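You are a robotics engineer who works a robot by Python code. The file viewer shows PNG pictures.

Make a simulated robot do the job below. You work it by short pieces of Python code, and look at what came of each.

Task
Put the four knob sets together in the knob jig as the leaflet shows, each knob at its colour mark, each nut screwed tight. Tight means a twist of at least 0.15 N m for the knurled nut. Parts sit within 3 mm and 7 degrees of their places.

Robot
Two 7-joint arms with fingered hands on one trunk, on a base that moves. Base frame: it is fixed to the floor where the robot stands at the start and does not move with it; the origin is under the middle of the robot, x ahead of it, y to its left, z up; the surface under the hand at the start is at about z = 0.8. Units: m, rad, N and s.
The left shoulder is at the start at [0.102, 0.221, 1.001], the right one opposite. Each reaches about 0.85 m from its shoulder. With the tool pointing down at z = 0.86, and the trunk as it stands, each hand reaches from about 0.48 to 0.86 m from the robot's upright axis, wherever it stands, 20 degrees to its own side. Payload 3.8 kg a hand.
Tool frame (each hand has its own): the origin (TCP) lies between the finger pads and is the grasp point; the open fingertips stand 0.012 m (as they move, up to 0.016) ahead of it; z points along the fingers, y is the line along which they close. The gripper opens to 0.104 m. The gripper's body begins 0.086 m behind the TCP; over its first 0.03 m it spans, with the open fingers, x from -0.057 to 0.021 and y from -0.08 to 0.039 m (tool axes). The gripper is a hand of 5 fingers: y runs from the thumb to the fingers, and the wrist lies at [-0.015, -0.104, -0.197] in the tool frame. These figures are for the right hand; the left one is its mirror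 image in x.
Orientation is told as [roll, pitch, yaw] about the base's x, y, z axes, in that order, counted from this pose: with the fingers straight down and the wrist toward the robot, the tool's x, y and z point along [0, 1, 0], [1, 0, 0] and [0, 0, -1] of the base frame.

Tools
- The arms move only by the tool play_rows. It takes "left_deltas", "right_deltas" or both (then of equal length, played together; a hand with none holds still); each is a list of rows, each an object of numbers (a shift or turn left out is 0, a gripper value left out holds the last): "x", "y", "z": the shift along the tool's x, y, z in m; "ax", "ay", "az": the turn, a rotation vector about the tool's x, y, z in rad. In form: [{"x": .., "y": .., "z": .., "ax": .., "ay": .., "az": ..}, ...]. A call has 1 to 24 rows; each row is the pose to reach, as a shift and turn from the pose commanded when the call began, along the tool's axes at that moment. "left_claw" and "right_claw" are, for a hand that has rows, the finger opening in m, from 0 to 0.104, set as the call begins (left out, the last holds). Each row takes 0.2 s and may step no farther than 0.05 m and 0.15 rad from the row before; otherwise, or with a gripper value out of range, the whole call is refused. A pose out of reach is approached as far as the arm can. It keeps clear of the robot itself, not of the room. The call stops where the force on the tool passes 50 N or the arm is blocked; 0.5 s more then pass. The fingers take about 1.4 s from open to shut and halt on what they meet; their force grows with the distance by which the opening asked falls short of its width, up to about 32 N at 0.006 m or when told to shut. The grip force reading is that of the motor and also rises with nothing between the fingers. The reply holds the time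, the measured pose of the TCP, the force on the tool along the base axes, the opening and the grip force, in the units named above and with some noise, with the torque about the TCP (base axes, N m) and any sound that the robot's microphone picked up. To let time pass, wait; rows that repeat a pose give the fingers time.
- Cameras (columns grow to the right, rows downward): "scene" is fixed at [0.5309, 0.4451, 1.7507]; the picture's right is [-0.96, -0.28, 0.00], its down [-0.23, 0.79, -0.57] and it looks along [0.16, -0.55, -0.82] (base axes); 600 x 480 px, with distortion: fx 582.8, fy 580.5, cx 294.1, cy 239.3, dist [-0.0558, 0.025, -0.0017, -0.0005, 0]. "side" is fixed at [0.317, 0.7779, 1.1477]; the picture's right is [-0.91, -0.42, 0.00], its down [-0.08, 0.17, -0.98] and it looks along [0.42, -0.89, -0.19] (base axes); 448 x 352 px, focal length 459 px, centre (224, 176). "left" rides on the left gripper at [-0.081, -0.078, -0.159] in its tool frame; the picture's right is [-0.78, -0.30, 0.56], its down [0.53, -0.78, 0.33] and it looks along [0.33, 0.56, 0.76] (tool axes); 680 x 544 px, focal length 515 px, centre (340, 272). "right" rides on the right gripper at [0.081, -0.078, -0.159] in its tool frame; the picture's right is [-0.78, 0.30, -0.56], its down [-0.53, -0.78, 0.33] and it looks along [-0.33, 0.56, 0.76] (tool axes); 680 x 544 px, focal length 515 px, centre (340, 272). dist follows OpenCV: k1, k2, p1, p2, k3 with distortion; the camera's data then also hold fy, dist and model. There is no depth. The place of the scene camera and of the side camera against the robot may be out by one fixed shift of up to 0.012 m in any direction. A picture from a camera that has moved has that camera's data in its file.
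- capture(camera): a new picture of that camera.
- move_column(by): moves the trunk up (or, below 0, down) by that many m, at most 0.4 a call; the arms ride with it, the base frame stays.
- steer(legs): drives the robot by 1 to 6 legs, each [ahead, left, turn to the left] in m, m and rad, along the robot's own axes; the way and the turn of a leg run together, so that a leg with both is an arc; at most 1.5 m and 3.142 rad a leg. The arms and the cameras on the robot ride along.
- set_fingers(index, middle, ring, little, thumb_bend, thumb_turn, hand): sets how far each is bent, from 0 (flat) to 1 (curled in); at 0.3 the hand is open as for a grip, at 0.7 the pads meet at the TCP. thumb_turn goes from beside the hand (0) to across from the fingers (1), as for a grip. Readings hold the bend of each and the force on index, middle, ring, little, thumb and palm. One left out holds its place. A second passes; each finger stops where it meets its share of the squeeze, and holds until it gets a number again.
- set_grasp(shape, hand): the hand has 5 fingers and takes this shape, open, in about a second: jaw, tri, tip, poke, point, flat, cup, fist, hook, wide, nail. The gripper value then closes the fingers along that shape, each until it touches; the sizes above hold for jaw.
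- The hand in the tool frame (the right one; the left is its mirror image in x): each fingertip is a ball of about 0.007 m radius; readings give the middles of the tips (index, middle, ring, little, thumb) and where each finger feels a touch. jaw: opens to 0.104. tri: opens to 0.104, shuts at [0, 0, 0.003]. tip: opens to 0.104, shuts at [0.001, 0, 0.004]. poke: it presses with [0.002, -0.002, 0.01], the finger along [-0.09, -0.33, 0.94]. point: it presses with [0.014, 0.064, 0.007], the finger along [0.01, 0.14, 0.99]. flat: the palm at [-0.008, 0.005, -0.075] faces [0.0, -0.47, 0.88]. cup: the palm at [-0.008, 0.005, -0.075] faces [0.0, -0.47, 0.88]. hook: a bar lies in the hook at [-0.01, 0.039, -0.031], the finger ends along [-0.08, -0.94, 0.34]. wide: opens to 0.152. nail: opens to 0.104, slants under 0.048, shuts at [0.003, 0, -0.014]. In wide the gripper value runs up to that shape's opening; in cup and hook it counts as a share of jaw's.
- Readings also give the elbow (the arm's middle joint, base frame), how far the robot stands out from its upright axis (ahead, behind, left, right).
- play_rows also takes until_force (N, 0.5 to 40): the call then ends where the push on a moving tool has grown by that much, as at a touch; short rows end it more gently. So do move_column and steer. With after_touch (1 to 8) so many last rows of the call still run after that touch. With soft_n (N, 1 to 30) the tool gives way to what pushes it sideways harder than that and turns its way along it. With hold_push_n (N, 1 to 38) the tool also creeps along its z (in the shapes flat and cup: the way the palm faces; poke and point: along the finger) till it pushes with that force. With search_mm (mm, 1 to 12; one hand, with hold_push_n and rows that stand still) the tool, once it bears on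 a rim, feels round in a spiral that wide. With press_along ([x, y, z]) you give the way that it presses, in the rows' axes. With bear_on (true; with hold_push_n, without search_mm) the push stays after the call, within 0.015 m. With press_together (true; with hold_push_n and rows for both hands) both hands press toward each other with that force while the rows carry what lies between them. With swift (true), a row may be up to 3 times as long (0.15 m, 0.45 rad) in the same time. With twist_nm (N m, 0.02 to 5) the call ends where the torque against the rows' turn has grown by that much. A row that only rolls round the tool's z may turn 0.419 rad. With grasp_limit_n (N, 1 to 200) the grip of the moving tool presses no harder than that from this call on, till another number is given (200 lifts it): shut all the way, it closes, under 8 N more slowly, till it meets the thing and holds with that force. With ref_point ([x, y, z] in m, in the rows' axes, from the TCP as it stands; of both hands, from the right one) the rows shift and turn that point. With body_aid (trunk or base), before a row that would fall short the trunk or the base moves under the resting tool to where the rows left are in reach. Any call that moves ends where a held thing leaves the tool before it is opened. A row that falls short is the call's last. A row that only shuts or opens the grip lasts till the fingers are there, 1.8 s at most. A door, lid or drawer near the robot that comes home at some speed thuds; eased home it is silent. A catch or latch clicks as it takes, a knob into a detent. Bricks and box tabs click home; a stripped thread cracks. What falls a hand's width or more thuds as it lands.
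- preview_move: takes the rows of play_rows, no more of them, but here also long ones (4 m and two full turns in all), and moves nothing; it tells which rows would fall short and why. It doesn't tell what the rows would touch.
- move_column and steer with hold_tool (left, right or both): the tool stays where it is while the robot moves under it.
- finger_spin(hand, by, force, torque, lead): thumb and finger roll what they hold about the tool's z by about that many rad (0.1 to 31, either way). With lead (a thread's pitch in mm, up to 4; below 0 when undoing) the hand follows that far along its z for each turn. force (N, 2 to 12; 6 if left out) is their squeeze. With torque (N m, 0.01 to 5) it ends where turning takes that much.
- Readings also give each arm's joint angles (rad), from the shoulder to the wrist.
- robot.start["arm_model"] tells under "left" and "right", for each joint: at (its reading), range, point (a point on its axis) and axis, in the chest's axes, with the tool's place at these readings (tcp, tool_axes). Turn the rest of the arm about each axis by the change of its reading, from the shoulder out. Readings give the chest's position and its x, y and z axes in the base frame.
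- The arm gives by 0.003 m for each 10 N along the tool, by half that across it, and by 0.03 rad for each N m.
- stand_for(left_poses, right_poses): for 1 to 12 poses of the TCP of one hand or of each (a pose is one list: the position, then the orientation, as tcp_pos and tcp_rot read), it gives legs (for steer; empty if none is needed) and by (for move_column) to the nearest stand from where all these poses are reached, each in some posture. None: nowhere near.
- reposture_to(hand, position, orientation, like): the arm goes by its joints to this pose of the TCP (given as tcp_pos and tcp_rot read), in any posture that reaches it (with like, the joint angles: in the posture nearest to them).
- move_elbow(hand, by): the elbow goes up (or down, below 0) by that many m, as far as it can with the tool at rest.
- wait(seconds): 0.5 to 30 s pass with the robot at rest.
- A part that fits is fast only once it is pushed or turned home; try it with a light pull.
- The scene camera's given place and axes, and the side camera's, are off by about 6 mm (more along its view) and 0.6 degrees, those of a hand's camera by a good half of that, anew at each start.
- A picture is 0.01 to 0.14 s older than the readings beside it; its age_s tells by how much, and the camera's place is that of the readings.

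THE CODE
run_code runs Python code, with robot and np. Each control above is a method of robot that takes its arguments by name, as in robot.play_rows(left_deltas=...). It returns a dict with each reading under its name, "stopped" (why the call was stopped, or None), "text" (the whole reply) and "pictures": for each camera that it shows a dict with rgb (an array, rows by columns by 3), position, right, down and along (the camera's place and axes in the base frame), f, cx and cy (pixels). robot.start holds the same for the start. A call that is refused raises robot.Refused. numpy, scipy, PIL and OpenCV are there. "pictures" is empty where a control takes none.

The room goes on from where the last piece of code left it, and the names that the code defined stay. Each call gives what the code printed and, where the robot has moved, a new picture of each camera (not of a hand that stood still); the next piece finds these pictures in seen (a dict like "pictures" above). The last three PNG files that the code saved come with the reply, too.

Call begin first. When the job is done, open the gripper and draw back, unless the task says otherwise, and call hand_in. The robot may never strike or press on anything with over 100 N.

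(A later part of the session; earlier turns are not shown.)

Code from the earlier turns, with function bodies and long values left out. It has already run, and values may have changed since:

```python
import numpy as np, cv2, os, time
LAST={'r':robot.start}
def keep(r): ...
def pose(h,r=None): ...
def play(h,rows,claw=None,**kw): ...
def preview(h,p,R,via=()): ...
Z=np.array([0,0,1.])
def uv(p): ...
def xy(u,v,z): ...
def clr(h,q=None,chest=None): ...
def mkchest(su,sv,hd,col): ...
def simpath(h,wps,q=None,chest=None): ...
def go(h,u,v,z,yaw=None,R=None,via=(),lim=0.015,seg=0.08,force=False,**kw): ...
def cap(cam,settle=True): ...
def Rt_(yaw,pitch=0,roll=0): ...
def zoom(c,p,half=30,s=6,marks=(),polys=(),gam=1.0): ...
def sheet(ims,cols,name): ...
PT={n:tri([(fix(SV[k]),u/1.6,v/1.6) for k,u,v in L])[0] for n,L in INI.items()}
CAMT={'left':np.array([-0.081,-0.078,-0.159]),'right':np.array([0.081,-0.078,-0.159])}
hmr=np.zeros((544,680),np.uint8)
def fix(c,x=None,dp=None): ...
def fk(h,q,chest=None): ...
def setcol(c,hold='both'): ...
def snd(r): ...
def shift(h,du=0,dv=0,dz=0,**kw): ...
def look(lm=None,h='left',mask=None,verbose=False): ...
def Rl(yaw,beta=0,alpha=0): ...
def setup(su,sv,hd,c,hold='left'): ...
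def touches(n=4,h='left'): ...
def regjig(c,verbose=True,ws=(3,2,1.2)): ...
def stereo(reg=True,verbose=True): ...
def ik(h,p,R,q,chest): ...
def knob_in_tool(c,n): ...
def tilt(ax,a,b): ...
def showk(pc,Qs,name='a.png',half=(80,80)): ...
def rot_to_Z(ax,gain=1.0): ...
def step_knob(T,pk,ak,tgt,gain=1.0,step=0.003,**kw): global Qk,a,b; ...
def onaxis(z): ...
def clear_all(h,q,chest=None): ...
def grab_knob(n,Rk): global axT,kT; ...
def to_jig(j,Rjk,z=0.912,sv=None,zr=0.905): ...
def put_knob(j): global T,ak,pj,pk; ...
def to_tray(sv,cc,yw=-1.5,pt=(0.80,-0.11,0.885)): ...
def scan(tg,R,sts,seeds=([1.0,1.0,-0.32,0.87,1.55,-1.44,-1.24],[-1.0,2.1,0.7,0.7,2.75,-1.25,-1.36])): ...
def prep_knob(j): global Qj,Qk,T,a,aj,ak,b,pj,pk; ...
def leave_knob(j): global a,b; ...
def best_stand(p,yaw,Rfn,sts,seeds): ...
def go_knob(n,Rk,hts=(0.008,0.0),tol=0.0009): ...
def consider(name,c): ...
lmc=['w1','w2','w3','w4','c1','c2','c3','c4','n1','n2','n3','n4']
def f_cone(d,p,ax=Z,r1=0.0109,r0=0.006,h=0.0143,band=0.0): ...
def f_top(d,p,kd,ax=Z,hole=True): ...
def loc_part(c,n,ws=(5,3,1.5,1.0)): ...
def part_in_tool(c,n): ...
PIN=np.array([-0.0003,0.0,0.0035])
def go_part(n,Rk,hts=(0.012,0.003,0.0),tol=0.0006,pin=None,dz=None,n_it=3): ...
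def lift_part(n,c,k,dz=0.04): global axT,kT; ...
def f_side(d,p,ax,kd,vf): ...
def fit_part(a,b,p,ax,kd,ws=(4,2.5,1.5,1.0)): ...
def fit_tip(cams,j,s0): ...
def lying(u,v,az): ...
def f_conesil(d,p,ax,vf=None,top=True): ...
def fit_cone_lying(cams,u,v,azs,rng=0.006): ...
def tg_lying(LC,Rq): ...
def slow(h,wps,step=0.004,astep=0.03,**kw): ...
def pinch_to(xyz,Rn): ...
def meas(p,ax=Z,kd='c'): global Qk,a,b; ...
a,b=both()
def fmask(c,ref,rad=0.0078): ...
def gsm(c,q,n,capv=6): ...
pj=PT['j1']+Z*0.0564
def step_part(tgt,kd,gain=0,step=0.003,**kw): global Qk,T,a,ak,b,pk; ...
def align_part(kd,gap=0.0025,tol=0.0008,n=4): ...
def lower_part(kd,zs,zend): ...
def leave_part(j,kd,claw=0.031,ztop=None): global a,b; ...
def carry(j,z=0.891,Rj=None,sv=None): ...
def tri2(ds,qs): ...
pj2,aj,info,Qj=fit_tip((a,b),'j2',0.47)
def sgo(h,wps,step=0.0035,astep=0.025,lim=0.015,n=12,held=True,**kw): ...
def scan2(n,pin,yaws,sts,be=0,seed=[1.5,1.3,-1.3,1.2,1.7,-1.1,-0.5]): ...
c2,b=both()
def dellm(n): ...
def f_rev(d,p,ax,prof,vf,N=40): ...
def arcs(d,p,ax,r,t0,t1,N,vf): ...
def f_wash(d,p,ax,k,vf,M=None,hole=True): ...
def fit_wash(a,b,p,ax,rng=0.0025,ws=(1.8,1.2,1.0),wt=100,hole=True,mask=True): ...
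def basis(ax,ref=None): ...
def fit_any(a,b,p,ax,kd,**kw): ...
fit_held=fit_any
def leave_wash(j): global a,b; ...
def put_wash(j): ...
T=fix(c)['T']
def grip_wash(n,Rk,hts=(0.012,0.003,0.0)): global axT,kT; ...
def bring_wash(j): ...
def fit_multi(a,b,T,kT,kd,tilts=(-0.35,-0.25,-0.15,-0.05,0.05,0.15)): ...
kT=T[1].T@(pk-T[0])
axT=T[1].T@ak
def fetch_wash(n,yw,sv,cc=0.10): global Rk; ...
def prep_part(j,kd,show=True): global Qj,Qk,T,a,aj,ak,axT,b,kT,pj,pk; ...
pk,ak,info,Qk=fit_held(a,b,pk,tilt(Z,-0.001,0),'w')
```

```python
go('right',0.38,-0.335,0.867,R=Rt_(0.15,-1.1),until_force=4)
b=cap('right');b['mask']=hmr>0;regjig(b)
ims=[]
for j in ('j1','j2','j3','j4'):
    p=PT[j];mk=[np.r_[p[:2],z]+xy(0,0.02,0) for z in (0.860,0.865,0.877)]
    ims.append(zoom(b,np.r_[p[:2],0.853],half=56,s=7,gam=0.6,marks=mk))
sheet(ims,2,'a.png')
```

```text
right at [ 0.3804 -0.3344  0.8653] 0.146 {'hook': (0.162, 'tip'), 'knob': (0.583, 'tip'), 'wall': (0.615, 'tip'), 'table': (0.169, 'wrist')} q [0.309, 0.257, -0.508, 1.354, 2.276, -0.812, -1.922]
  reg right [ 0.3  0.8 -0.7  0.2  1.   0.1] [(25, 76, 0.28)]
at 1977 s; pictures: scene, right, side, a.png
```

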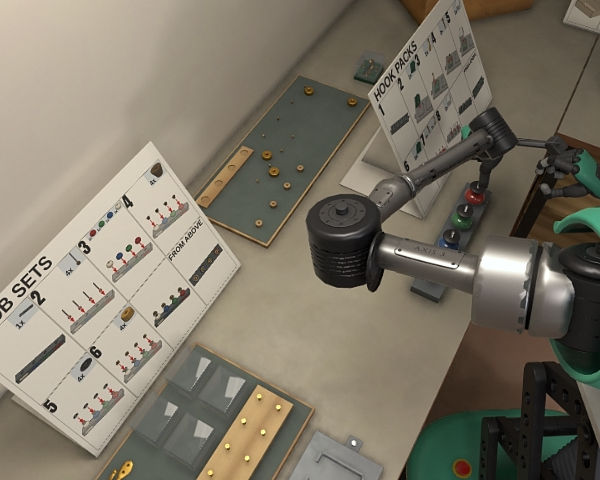

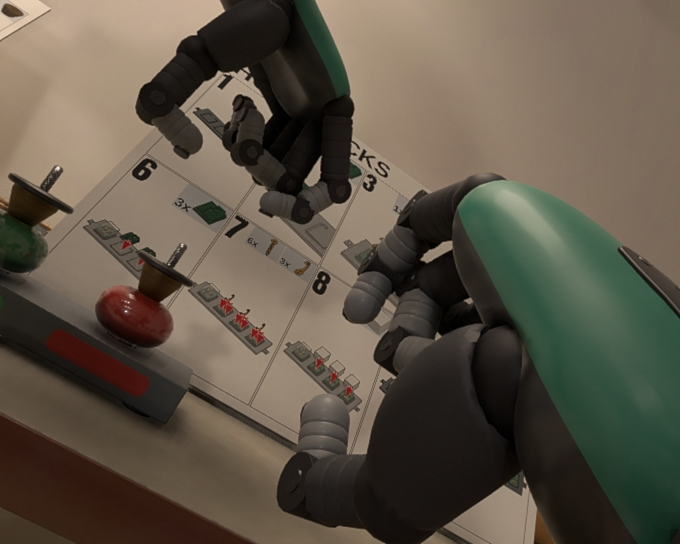

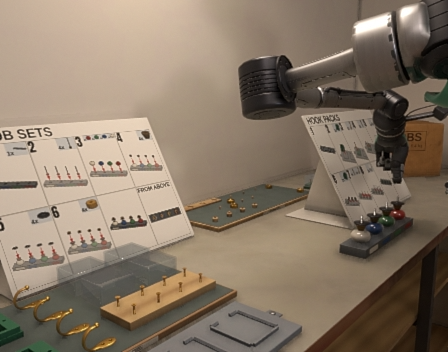

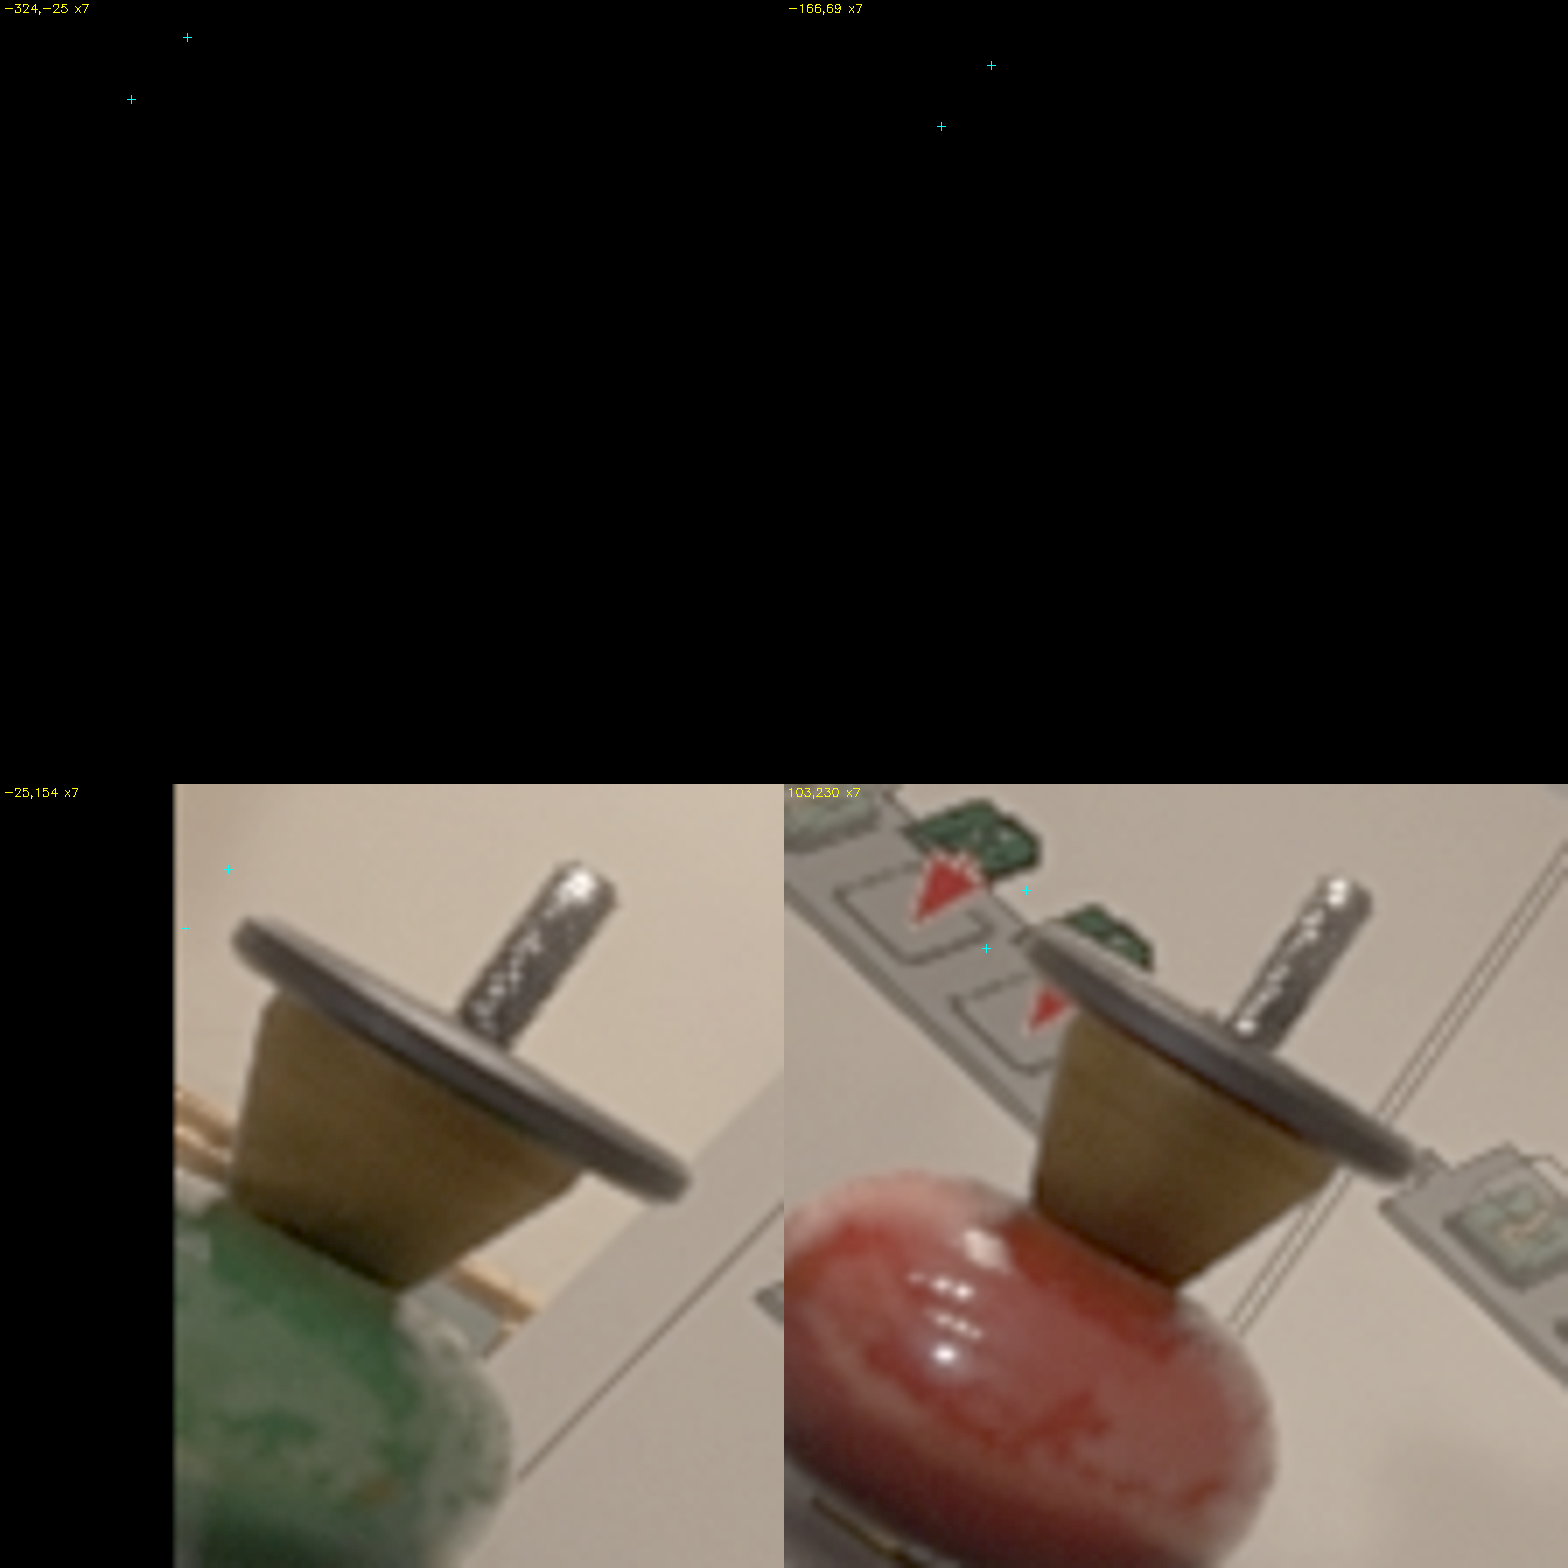

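```python
go('right',0.33,-0.25,0.915,R=Rt_(0.15,-0.8))
go('left',0.62,-0.04,0.92,yaw=-1.4,via=[(0.478,-0.11,0.92,-1.35),(0.55,-0.045,0.92,-1.4)])
r=keep(robot.set_grasp(shape='tip',hand='left'));r=play('left',[{}]*3,claw=0.032)
setcol(0.11)
go('left',0.82,-0.09,0.88,yaw=-1.45)
setup(0.08,0.04,-1.03,0.07)
Rk=Rl(-1.45);tg=PT['n1']-Z*0.002-Rk@PIN
go('left',*uv(tg+Z*0.035),R=Rk,seg=0.05)
c=look(lmc,verbose=True);k,p=part_in_tool(c,'n1')
sheet([zoom(c,p+xy(0.015,-0.02,0),half=130,s=4,gam=0.6,marks=[PT[n] for n in('pA','pB','pC','pE','n1','n2')])],1,'a.png')
```

```text
right at [ 0.3295 -0.2488  0.9142] 0.142 {'hook': (0.226, 'tip'), 'knob': (0.569, 'tip'), 'wall': (0.662, 'tip'), 'table': (0.236, 'wrist')} q [0.483, 0.817, -1.019, 2.04, 1.834, -0.169, -1.093]
left at [ 0.6204 -0.0402  0.9212] -1.397 {'hook': (0.093, 'idx'), 'knob': (0.228, 'lit'), 'wall': (0.329, 'lit'), 'table': (0.22, 'wrist')} q [0.939, 1.932, -1.285, 2.138, 1.742, -0.48, -0.26]
col 0.11 None
left at [ 0.8191 -0.0899  0.8829] -1.448 {'hook': (0.121, 'palm'), 'knob': (0.074, 'wrist'), 'wall': (0.13, 'lit'), 'table': (0.177, 'wrist')} q [1.143, 1.466, -1.065, 1.257, 1.984, -0.983, -0.803]
stand [ 0.0803  0.0409 -1.0239] None [0.542, 0.39, 0.675, 0.514] None
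col 0.07 None
left at [ 0.8669 -0.1266  0.8594] -1.455 {'hook': (0.117, 'cam'), 'knob': (0.069, 'wrist'), 'wall': (0.083, 'lit'), 'table': (0.136, 'elbow')} q [1.297, 1.316, -0.995, 0.993, 1.902, -1.148, -0.892]
reg ['n1', 'n3'] [ 0.1 -0.3 -0.2  0.3 -0.   0.1] [0.  0.1]
  part in tool [-0.  -0.3 36.3] [(51, 60, 0.27)] tcp z 0.8587 moved [-0.   0.1]
at 1998 s; pictures: scene, right, left, side, a.png
```

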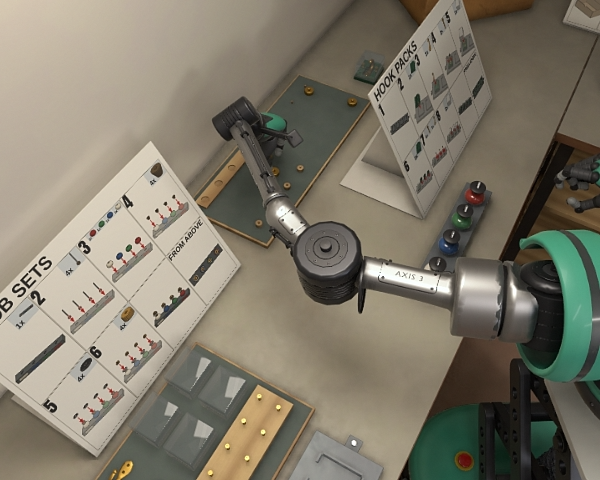

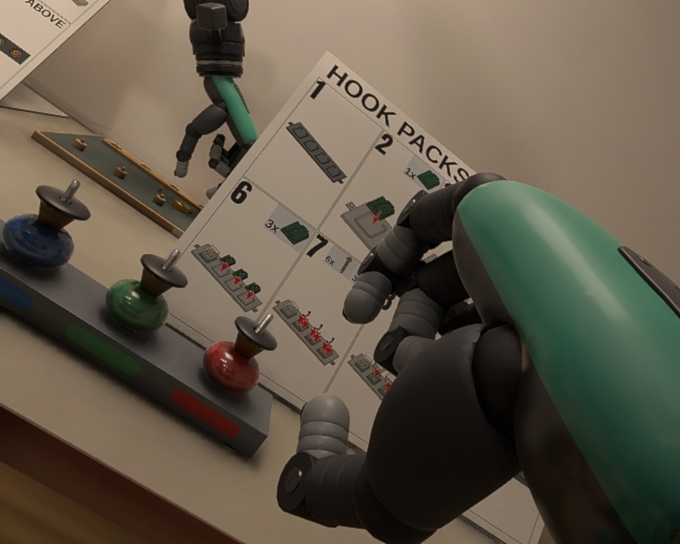

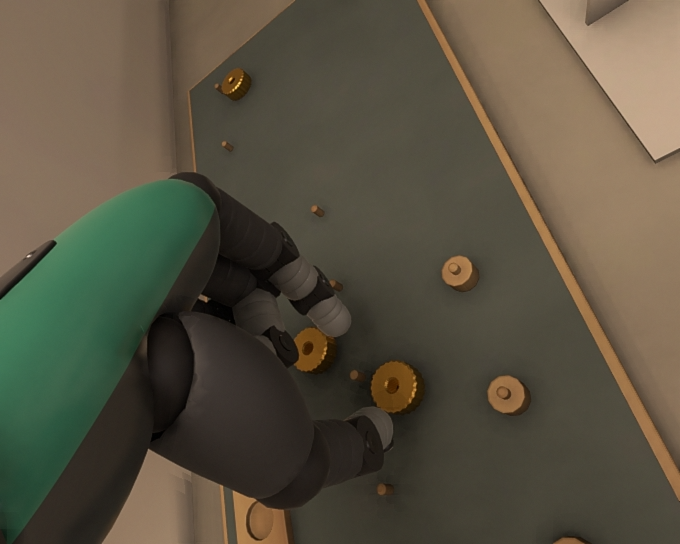

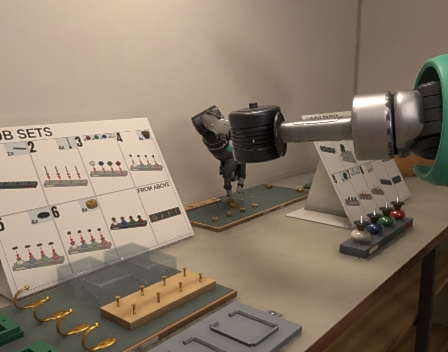

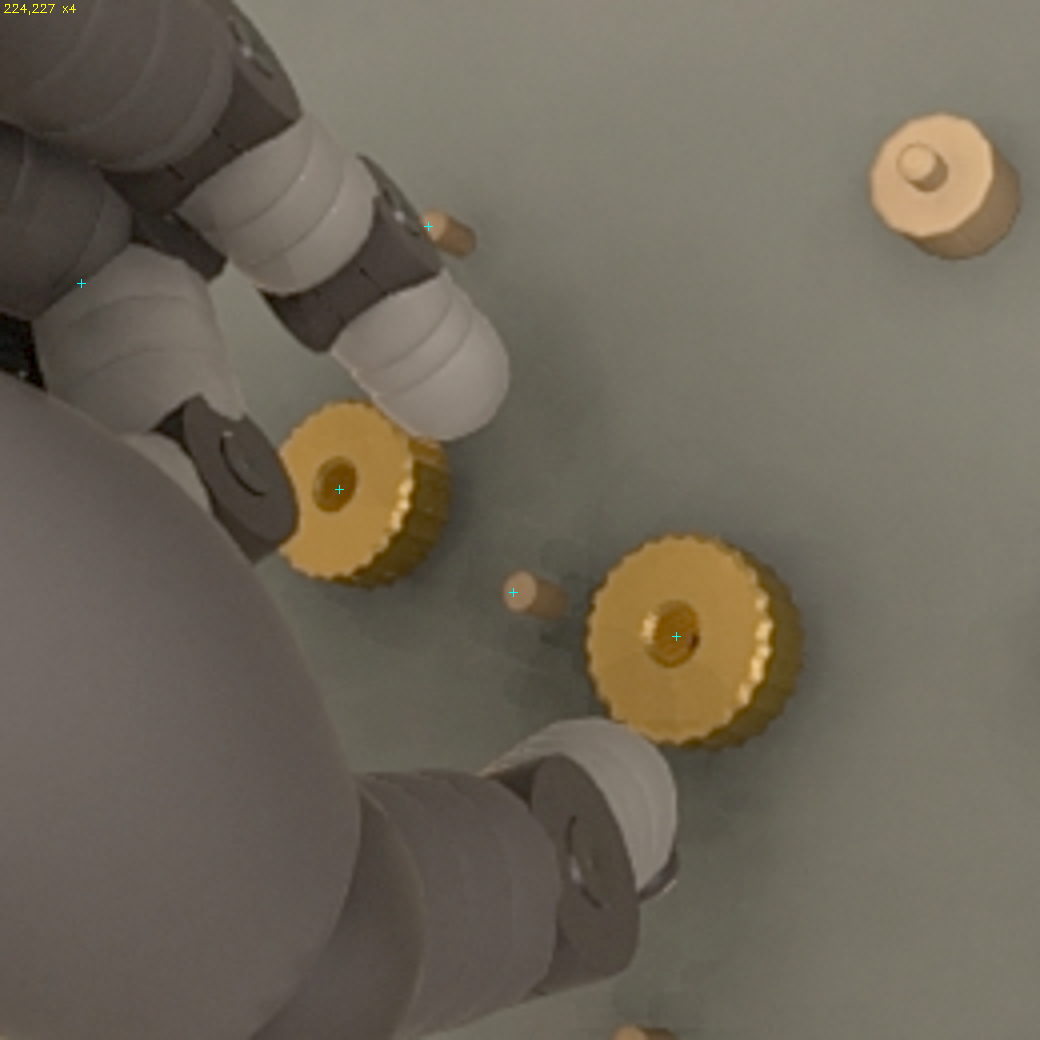

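```python
def grip_nut(n,Rk,hts=(0.012,0.003,0.0),f=3.5):
    global kT,axT
    ok,c,p=go_part(n,Rk,hts=hts,dz=-0.0018,tol=0.0005);print(ok)
    T=fix(c)['T'];ims=[zoom(c,p,half=60,s=6,gam=0.7)]
    if ok:
        r=play('left',[{}]*3,claw=0.0,grasp_limit_n=f);snd(r);m,F=touches(2)
        r=shift('left',dz=0.006,step=0.001,until_force=4);m,F=touches(2);dellm(n)
        kT=T[1].T@(p-T[0]);kT[1]=-0.0005;axT=T[1].T@Z;ok=not np.isnan(m).any()
    c2=look();ims.append(zoom(c2,p+Z*0.006,half=60,s=6,gam=0.7))
    sheet(ims,2,'a.png');return ok
print(grip_nut('n1',Rk),kT)
```

```text
part in tool [-0.1 -0.4 36.1] [(52, 60, 0.34)] tcp z 0.8586 moved [0.  0.1]
  part in tool [-0.8  0.2 13.5] [(44, 60, 0.33)] tcp z 0.8357 moved [0.1 0.1]
  part in tool [-0.6 -0.4  5.6] [(45, 60, 0.34)] tcp z 0.827 moved [ 0.2 -0. ]
  part in tool [0.9 1.2 2.3] [(50, 60, 0.46)] tcp z 0.8243 moved [0.3 0.8]
  part in tool [-1.1 -0.4  1.7] [(46, 60, 0.38)] tcp z 0.823 moved [ 0.2 -0. ]
STOP stopped in row 2 (left hand): the force on the tool changed by as much as was asked; the commanded pose now lies on the row's line, as far along as the tool got
  part in tool [-0.2  0.   1.8] [(48, 60, 0.41)] tcp z 0.823 moved [0.  0.5]
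False
False [-0.0028 -0.0013 -0.0093]
at 2008 s; pictures: scene, left, side, a.png
```

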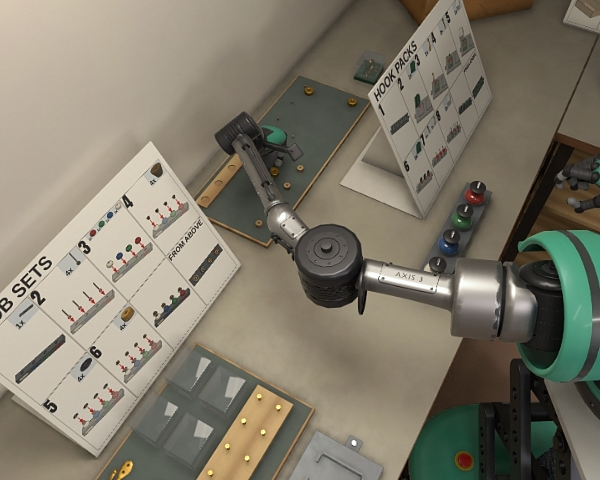

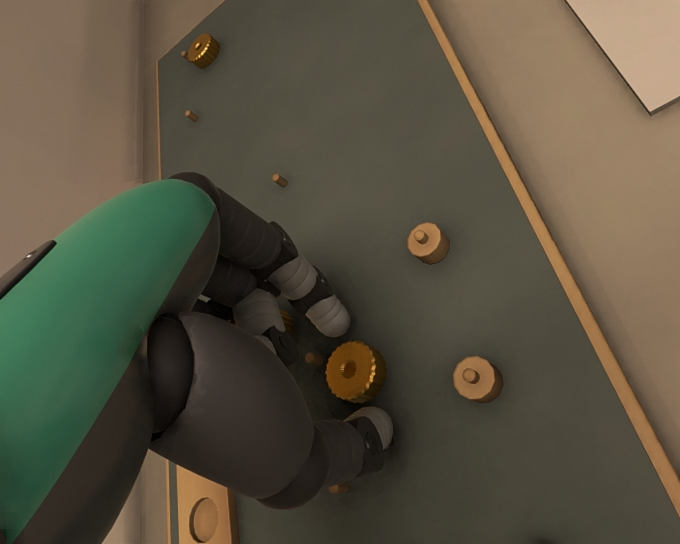

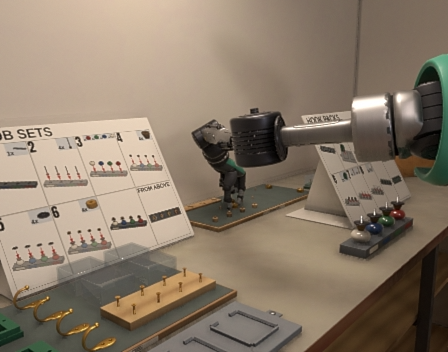

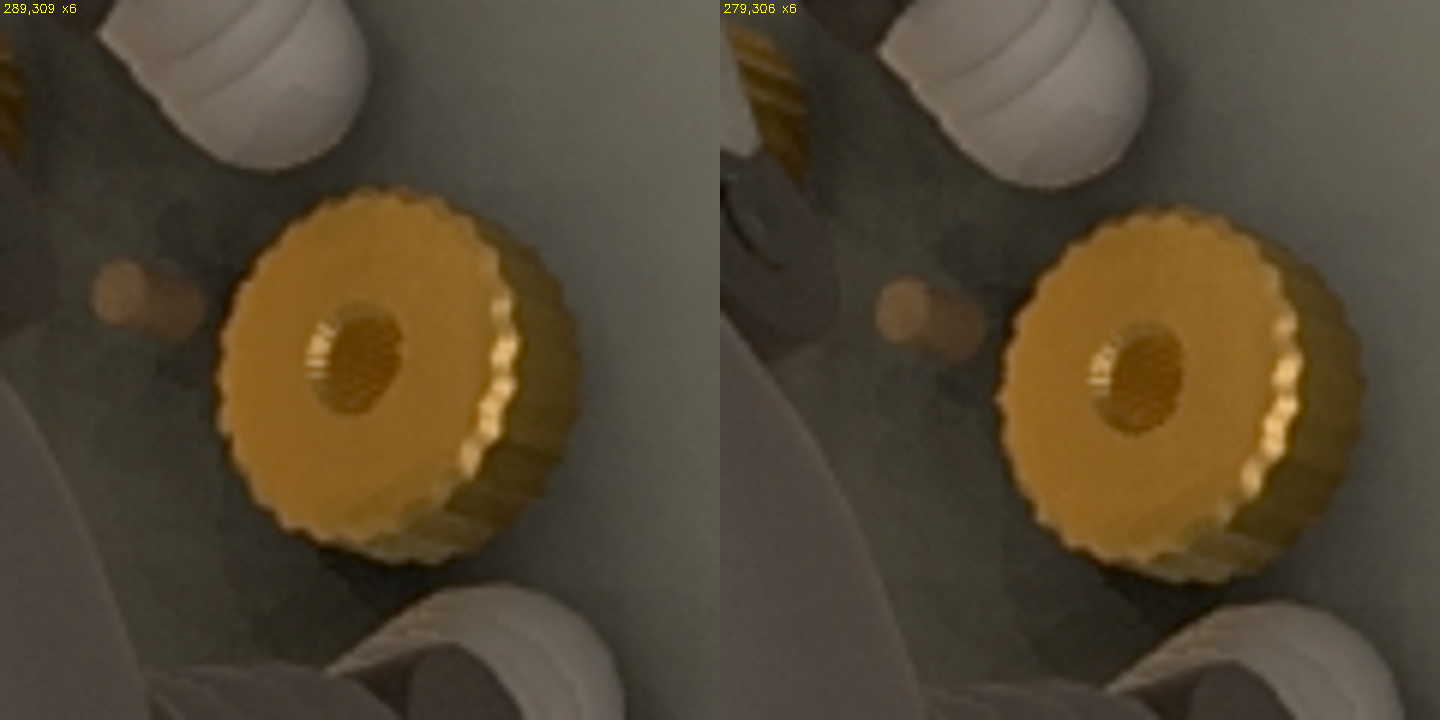

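```python
def grip_nut(n,Rk,hts=(0.012,0.003,0.0),f=3.5,dz=-0.0012):
    global kT,axT
    ok,c,p=go_part(n,Rk,hts=hts,dz=dz,tol=0.0006);print(ok)
    T=fix(c)['T'];ims=[zoom(c,p,half=60,s=6,gam=0.7)]
    if ok:
        r=play('left',[{}]*3,claw=0.0,grasp_limit_n=f);snd(r);m,F=touches(2)
        r=shift('left',dz=0.006,step=0.001,until_force=4);m,F=touches(2);dellm(n)
        kT=T[1].T@(p-T[0]);kT[1]=-0.0005;axT=T[1].T@Z;ok=not np.isnan(m).any()
    c2=look();ims.append(zoom(c2,p+Z*0.006,half=60,s=6,gam=0.7))
    sheet(ims,2,'a.png');return ok
r=shift('left',dz=0.0012,step=0.001);touches(1)
print(grip_nut('n1',Rk,hts=()),kT)
```

```text
touch [[nan, nan, nan], [nan, nan, nan]] ff 0.1 0.0 w 0.0349 tips [[-0.6, 23.0, 2.6], [-0.2, -23.8, 3.4]] F [ 0.18 -0.23  0.08] z 0.827
  part in tool [-0.4 -0.3  3.8] [(45, 60, 0.36)] tcp z 0.827 moved [0.3 0.2]
  part in tool [-0.4  0.3  1.9] [(46, 60, 0.41)] tcp z 0.8235 moved [ 0.  -0.1]
True
  touch [[-1.2, 12.0, 4.9], [0.9, -11.1, 2.8]] ff 2.6 2.4 w 0.0216 tips [[0.4, 16.4, 3.0], [-0.5, -16.8, 2.2]] F [-0.02 -0.16  0.99] z 0.8235
  touch [[-1.2, 11.2, 2.8], [0.8, -10.3, 3.0]] ff 2.1 1.9 w 0.022 tips [[0.4, 16.4, 3.0], [-0.5, -16.8, 2.2]] F [ 0.16  0.   -0.33] z 0.8305
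True [-0.0004 -0.0005  0.0019]
at 2017 s; pictures: scene, left, side, a.png
```

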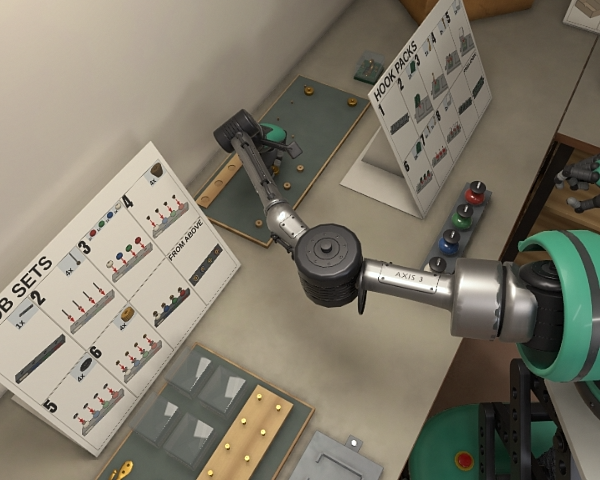

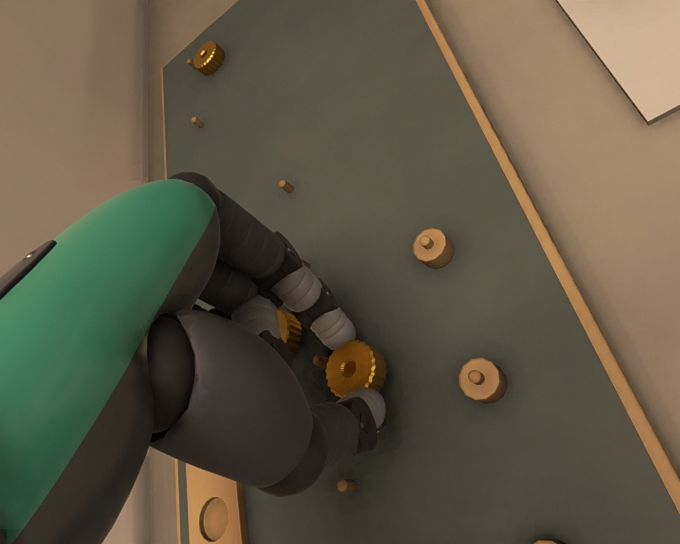

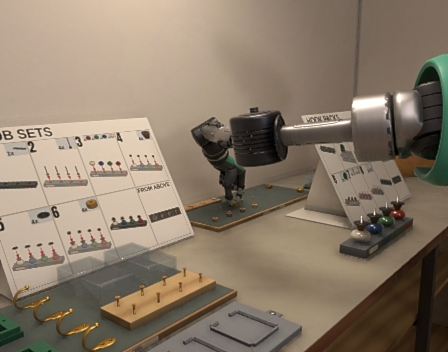

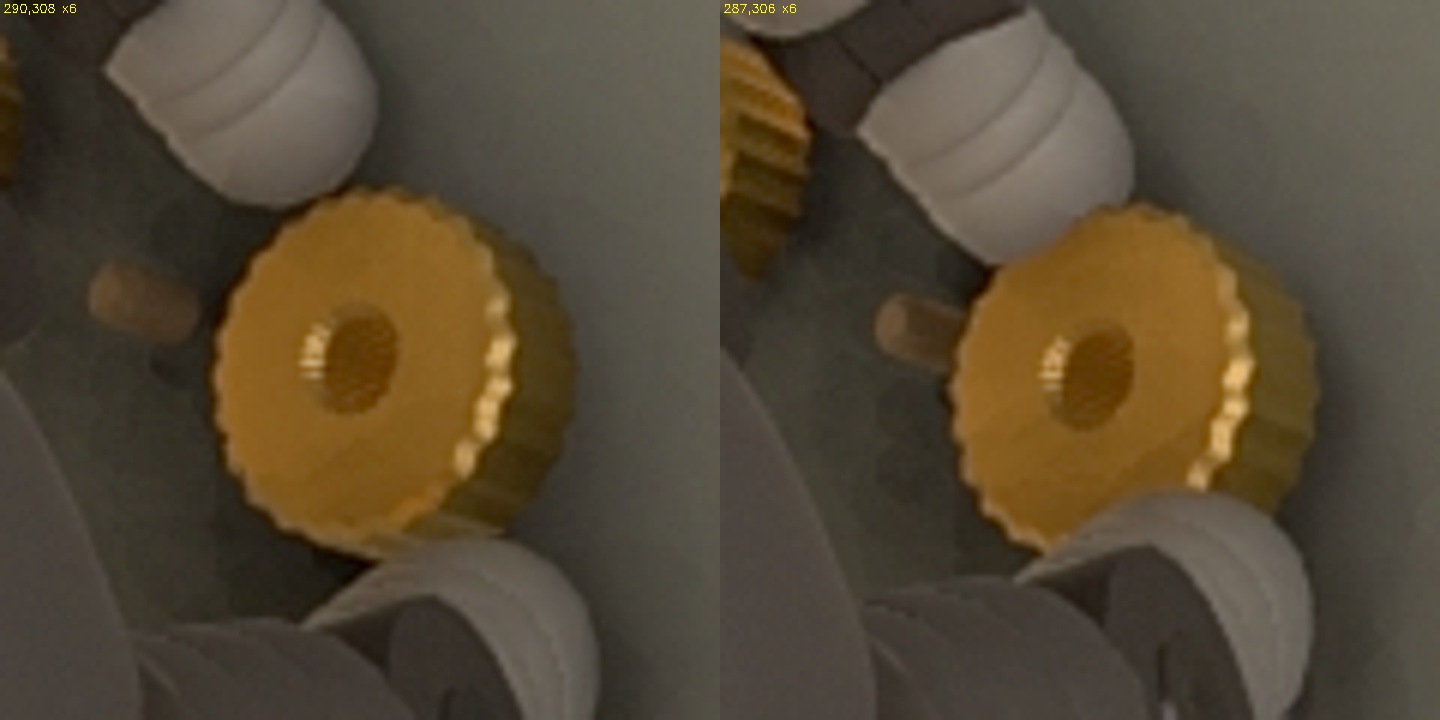

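```python
c1_=look()
r=play('left',[{}]*3,claw=0.0,grasp_limit_n=5);touches(3)
c2=look();p=pose('left')[0]
sheet([zoom(c1_,(348,369),half=60,s=6,gam=0.7),zoom(c2,(348,369),half=60,s=6,gam=0.7)],2,'a.png')
```

```text
touch [[-1.1, 10.2, 3.6], [-0.0, -11.0, 3.5]] ff 4.4 4.4 w 0.0193 tips [[-1.0, 14.9, 4.1], [-0.7, -16.5, 2.3]] F [ 0.07  0.17 -0.33] z 0.8305
at 2020 s; pictures: scene, side, a.png
```

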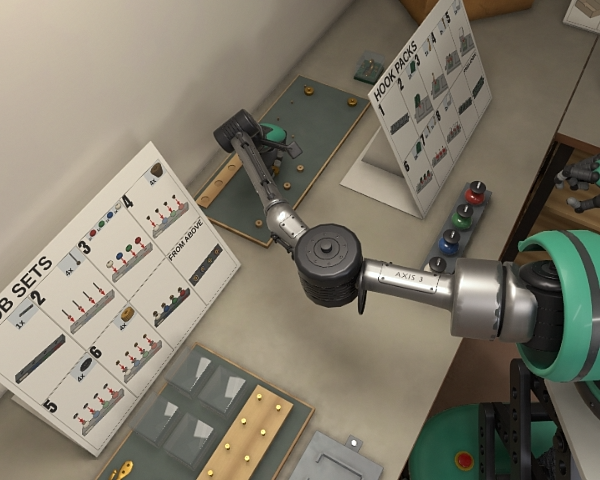

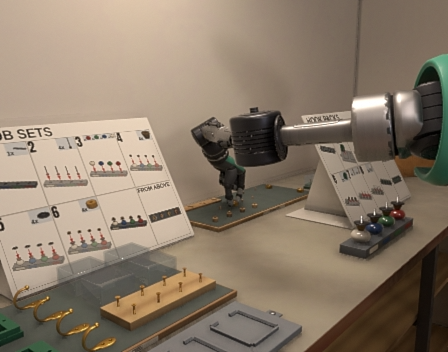

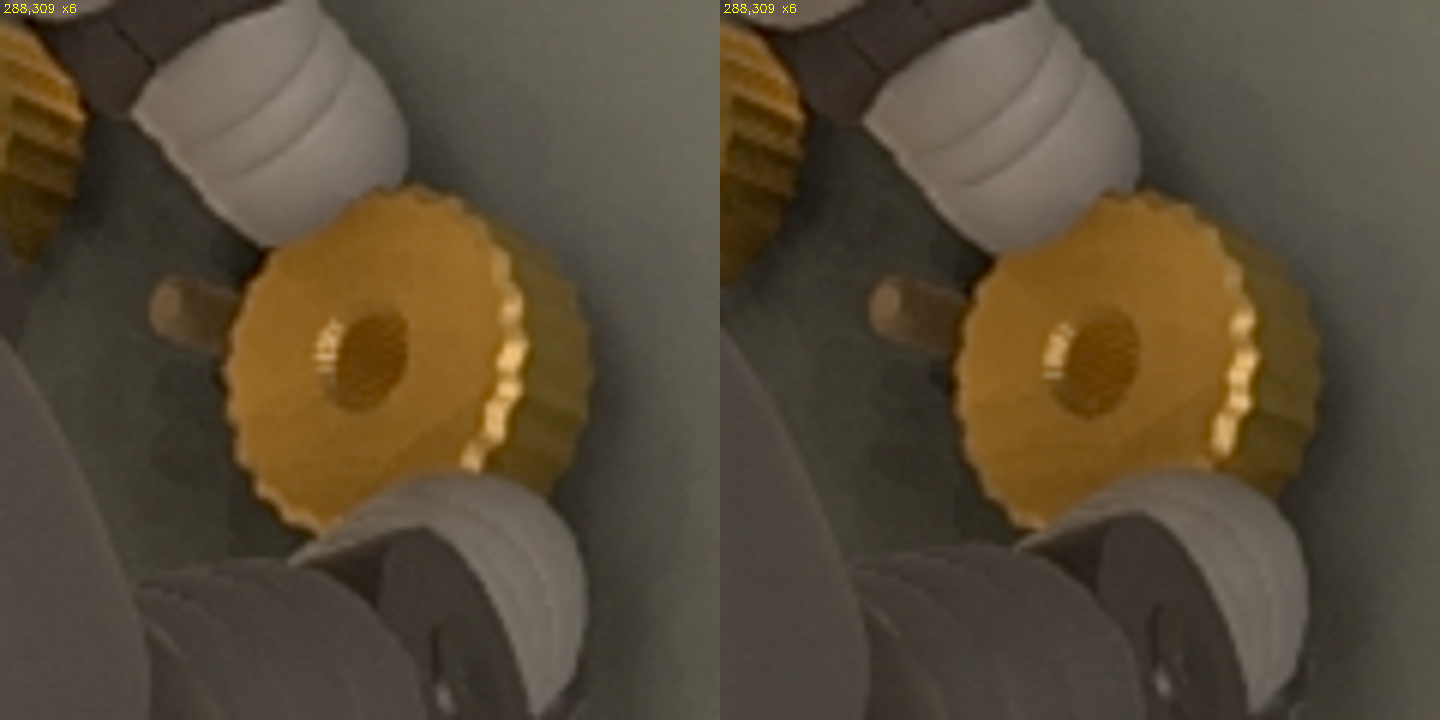

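```python
def yawrange(j,st,z=0.888,q0=[1.0,1.5,-1.3,2.3,0.8,-0.8,0.8]):
    ch=mkchest(*st);p=np.r_[PT[j][:2],z];qs=ik('left',p,Rl(-1.4),q0,ch);out=[]
    for sg in (1,-1):
        q=qs.copy();y=-1.4;mn=1
        while -3.6<y<0.6:
            qn=ik('left',p,Rl(y+sg*0.1),q,ch);pp,RR,_,_=fk('left',qn,ch);cl=clr('left',qn,ch)
            if np.linalg.norm(pp-p)>0.0005 or np.abs(qn-q).max()>0.45 or qn[3]>2.47 or cl['hook'][0]<0.025 or abs(qn[6])>2.9:break
            q=qn;y+=sg*0.1
        out.append((round(y,1),np.round(q,1).tolist()))
    return out
for j,sv in (('j1',0.12),('j4',0.06)):
    for su,cc in ((0.08,0.18),(0.02,0.15),(-0.04,0.12)):print(j,su,cc,yawrange(j,(su,sv,-1.03,cc)))
```

```text
j1 0.08 0.18 [(-1.4, [0.9, 1.7, -1.3, 2.5, 0.8, -0.7, 0.8]), (-3.6, [1.1, 1.1, -1.2, 1.8, 1.9, -1.7, -1.9])]
j1 0.02 0.15 [(-1.1, [1.1, 1.8, -1.3, 2.5, 0.8, -0.8, 1.0]), (-3.6, [1.2, 1.2, -1.2, 1.7, 1.9, -1.8, -2.0])]
j1 -0.04 0.12 [(0.3, [1.1, 1.3, -1.1, 2.3, 0.9, -2.0, 2.1]), (-3.6, [1.3, 1.2, -1.2, 1.5, 1.9, -2.0, -2.1])]
j4 0.08 0.18 [(0.0, [1.0, 0.6, -1.2, 1.9, 0.5, -2.0, 2.0]), (-3.6, [1.3, 0.6, -1.3, 1.2, 1.9, -1.8, -2.0])]
j4 0.02 0.15 [(0.1, [1.1, 0.7, -1.2, 1.8, 0.6, -2.0, 2.0]), (-3.6, [1.4, 0.6, -1.3, 1.0, 1.8, -1.9, -2.1])]
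j4 -0.04 0.12 [(0.6, [1.6, 0.7, -1.6, 1.6, 1.1, -2.0, 2.4]), (-3.6, [1.5, 0.6, -1.3, 0.9, 1.8, -2.0, -2.2])]
at 2020 s; pictures: none, as the robot has not moved
```

```python
def carry_nut(j,z=0.901,Rj=None,su=0.0,cc=0.14):
    Rj=Rl(-1.3) if Rj is None else Rj
    u,v=uv(PT[j])[:2];sv={'j1':0.12,'j2':0.10,'j3':0.08,'j4':0.06}[j]
    sgo('left',[((0.75,-0.065,0.855),Rl(-1.4)),((0.66,-0.04,0.855),Rl(-1.35))],step=0.003)
    setcol(0.12);setup(su,sv,-1.03,cc);touches(1)
    o=uv(Rj@kT)
    wps=[((0.58,-0.04,0.87),Rj),((0.535,-0.055,z+0.004),Rj)]+([((0.478,-0.11,z+0.004),Rj)] if v<-0.13 else [])+[((u-o[0]+0.001,v-o[1],z+0.002),Rj)]
    sgo('left',wps,step=0.003);touches(1)
    go('right',0.355,v-0.087,0.895,R=Rt_(0.15,-0.85))
kT=np.array([-0.0008,-0.0006,0.0015]);axT=np.array([0.05,0,-0.9987])
r=shift('left',dz=0.016,step=0.002)
carry_nut('j1')
a,b=stereo();T=fix(a)['T'];pk=T[0]+T[1]@kT
sheet([zoom(b,pk-Z*0.014,half=52,s=8,gam=0.7,marks=[pk]),zoom(a,pk-Z*0.008,half=69,s=6,gam=0.7,marks=[pk])],2,'a.png')
```

```text
left at [ 0.6605 -0.0401  0.854 ] -1.355 (0.093, 'idx') q [1.054, 2.161, -1.22, 2.155, 2.107, -0.532, -0.555] ff 4.4 w [0.0177, 0.0181, 0.0188, 0.0188, 0.0191]
col 0.12 None
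stand [ 0.0035  0.1207 -1.0269] None [0.525, 0.342, 0.577, 0.513] None
col 0.14 None
  touch [[-1.3, 9.8, 4.7], [-0.5, -10.8, 3.8]] ff 4.3 4.1 w 0.0194 tips [[-1.0, 14.9, 4.1], [-1.6, -17.3, 2.0]] F [-0.02  0.19 -0.3 ] z 0.8541
left t 2046.1 p [0.6213, -0.1945, 0.8555] rot [0.0, 0.002, -1.588] F [-0.2, 0.6, -0.5] M [0.03, -0.03, -0.01] w 0.0064 gf 0.0 stop stopped in row 5 (left hand): the held thing left the tool; the commanded pose is now the measured one
Traceback (most recent call last):
  File "code256", line 12, in <module>
    carry_nut('j1')
    ~~~~~~~~~^^^^^^
  File "code256", line 8, in carry_nut
    sgo('left',wps,step=0.003);touches(1)
    ~~~^^^^^^^^^^^^^^^^^^^^^^^
  File "code217", line 12, in sgo
    if r['stopped']: brief(r,h);raise RuntimeError('stopped '+str(r['stopped']))
                                ^^^^^^^^^^^^^^^^^^^^^^^^^^^^^^^^^^^^^^^^^^^^^^^^
RuntimeError: stopped stopped in row 5 (left hand): the held thing left the tool; the commanded pose is now the measured one
at 2046 s; pictures: scene, right, left, side
```

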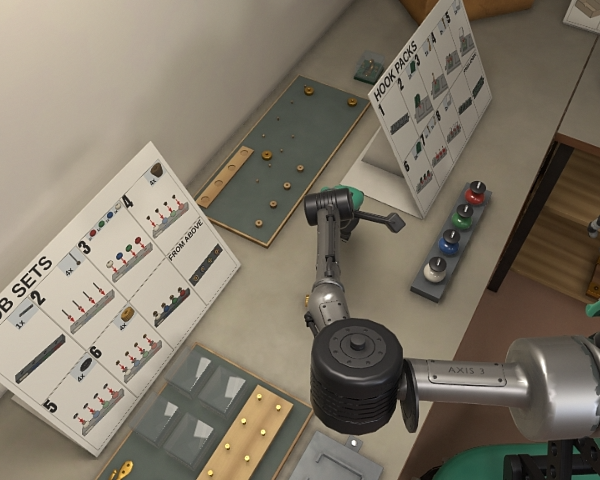

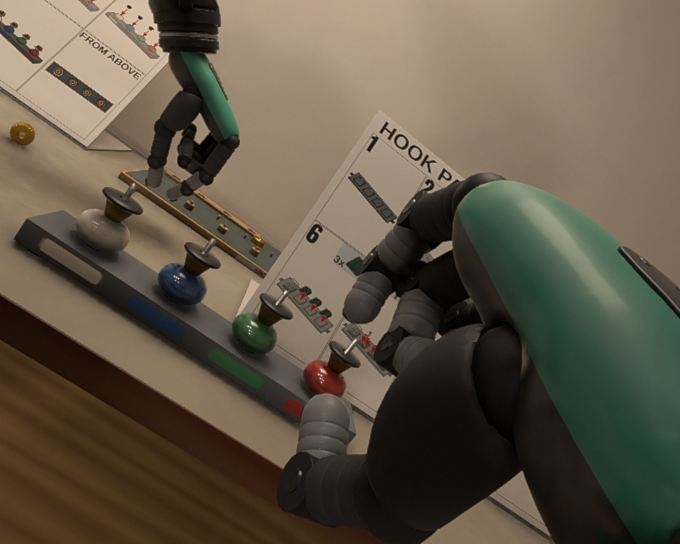

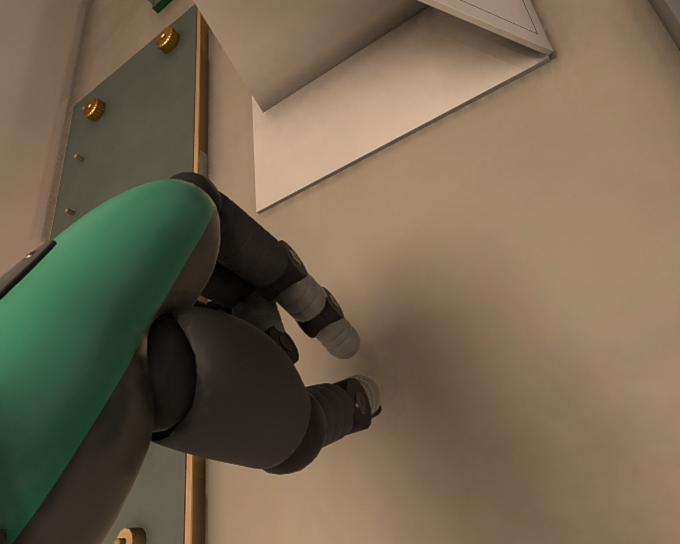

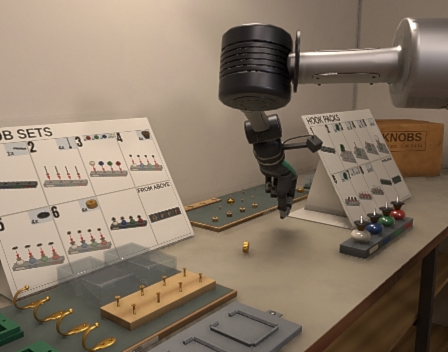

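```python
ims=[]
for i in range(2):
    r=keep(robot.wait(seconds=1.5));snd(r)
    sd_=cap('side',False);b=cap('right',False);s=cap('scene',False)
    ims+=[zoom(sd_,(246,246),half=60,s=4),zoom(b,(40,133),half=60,s=4),zoom(s,(307,299),half=60,s=4)]
sheet(ims,3,'a.png')
```

```text
at 2050 s; pictures: scene, left, side, a.png
```

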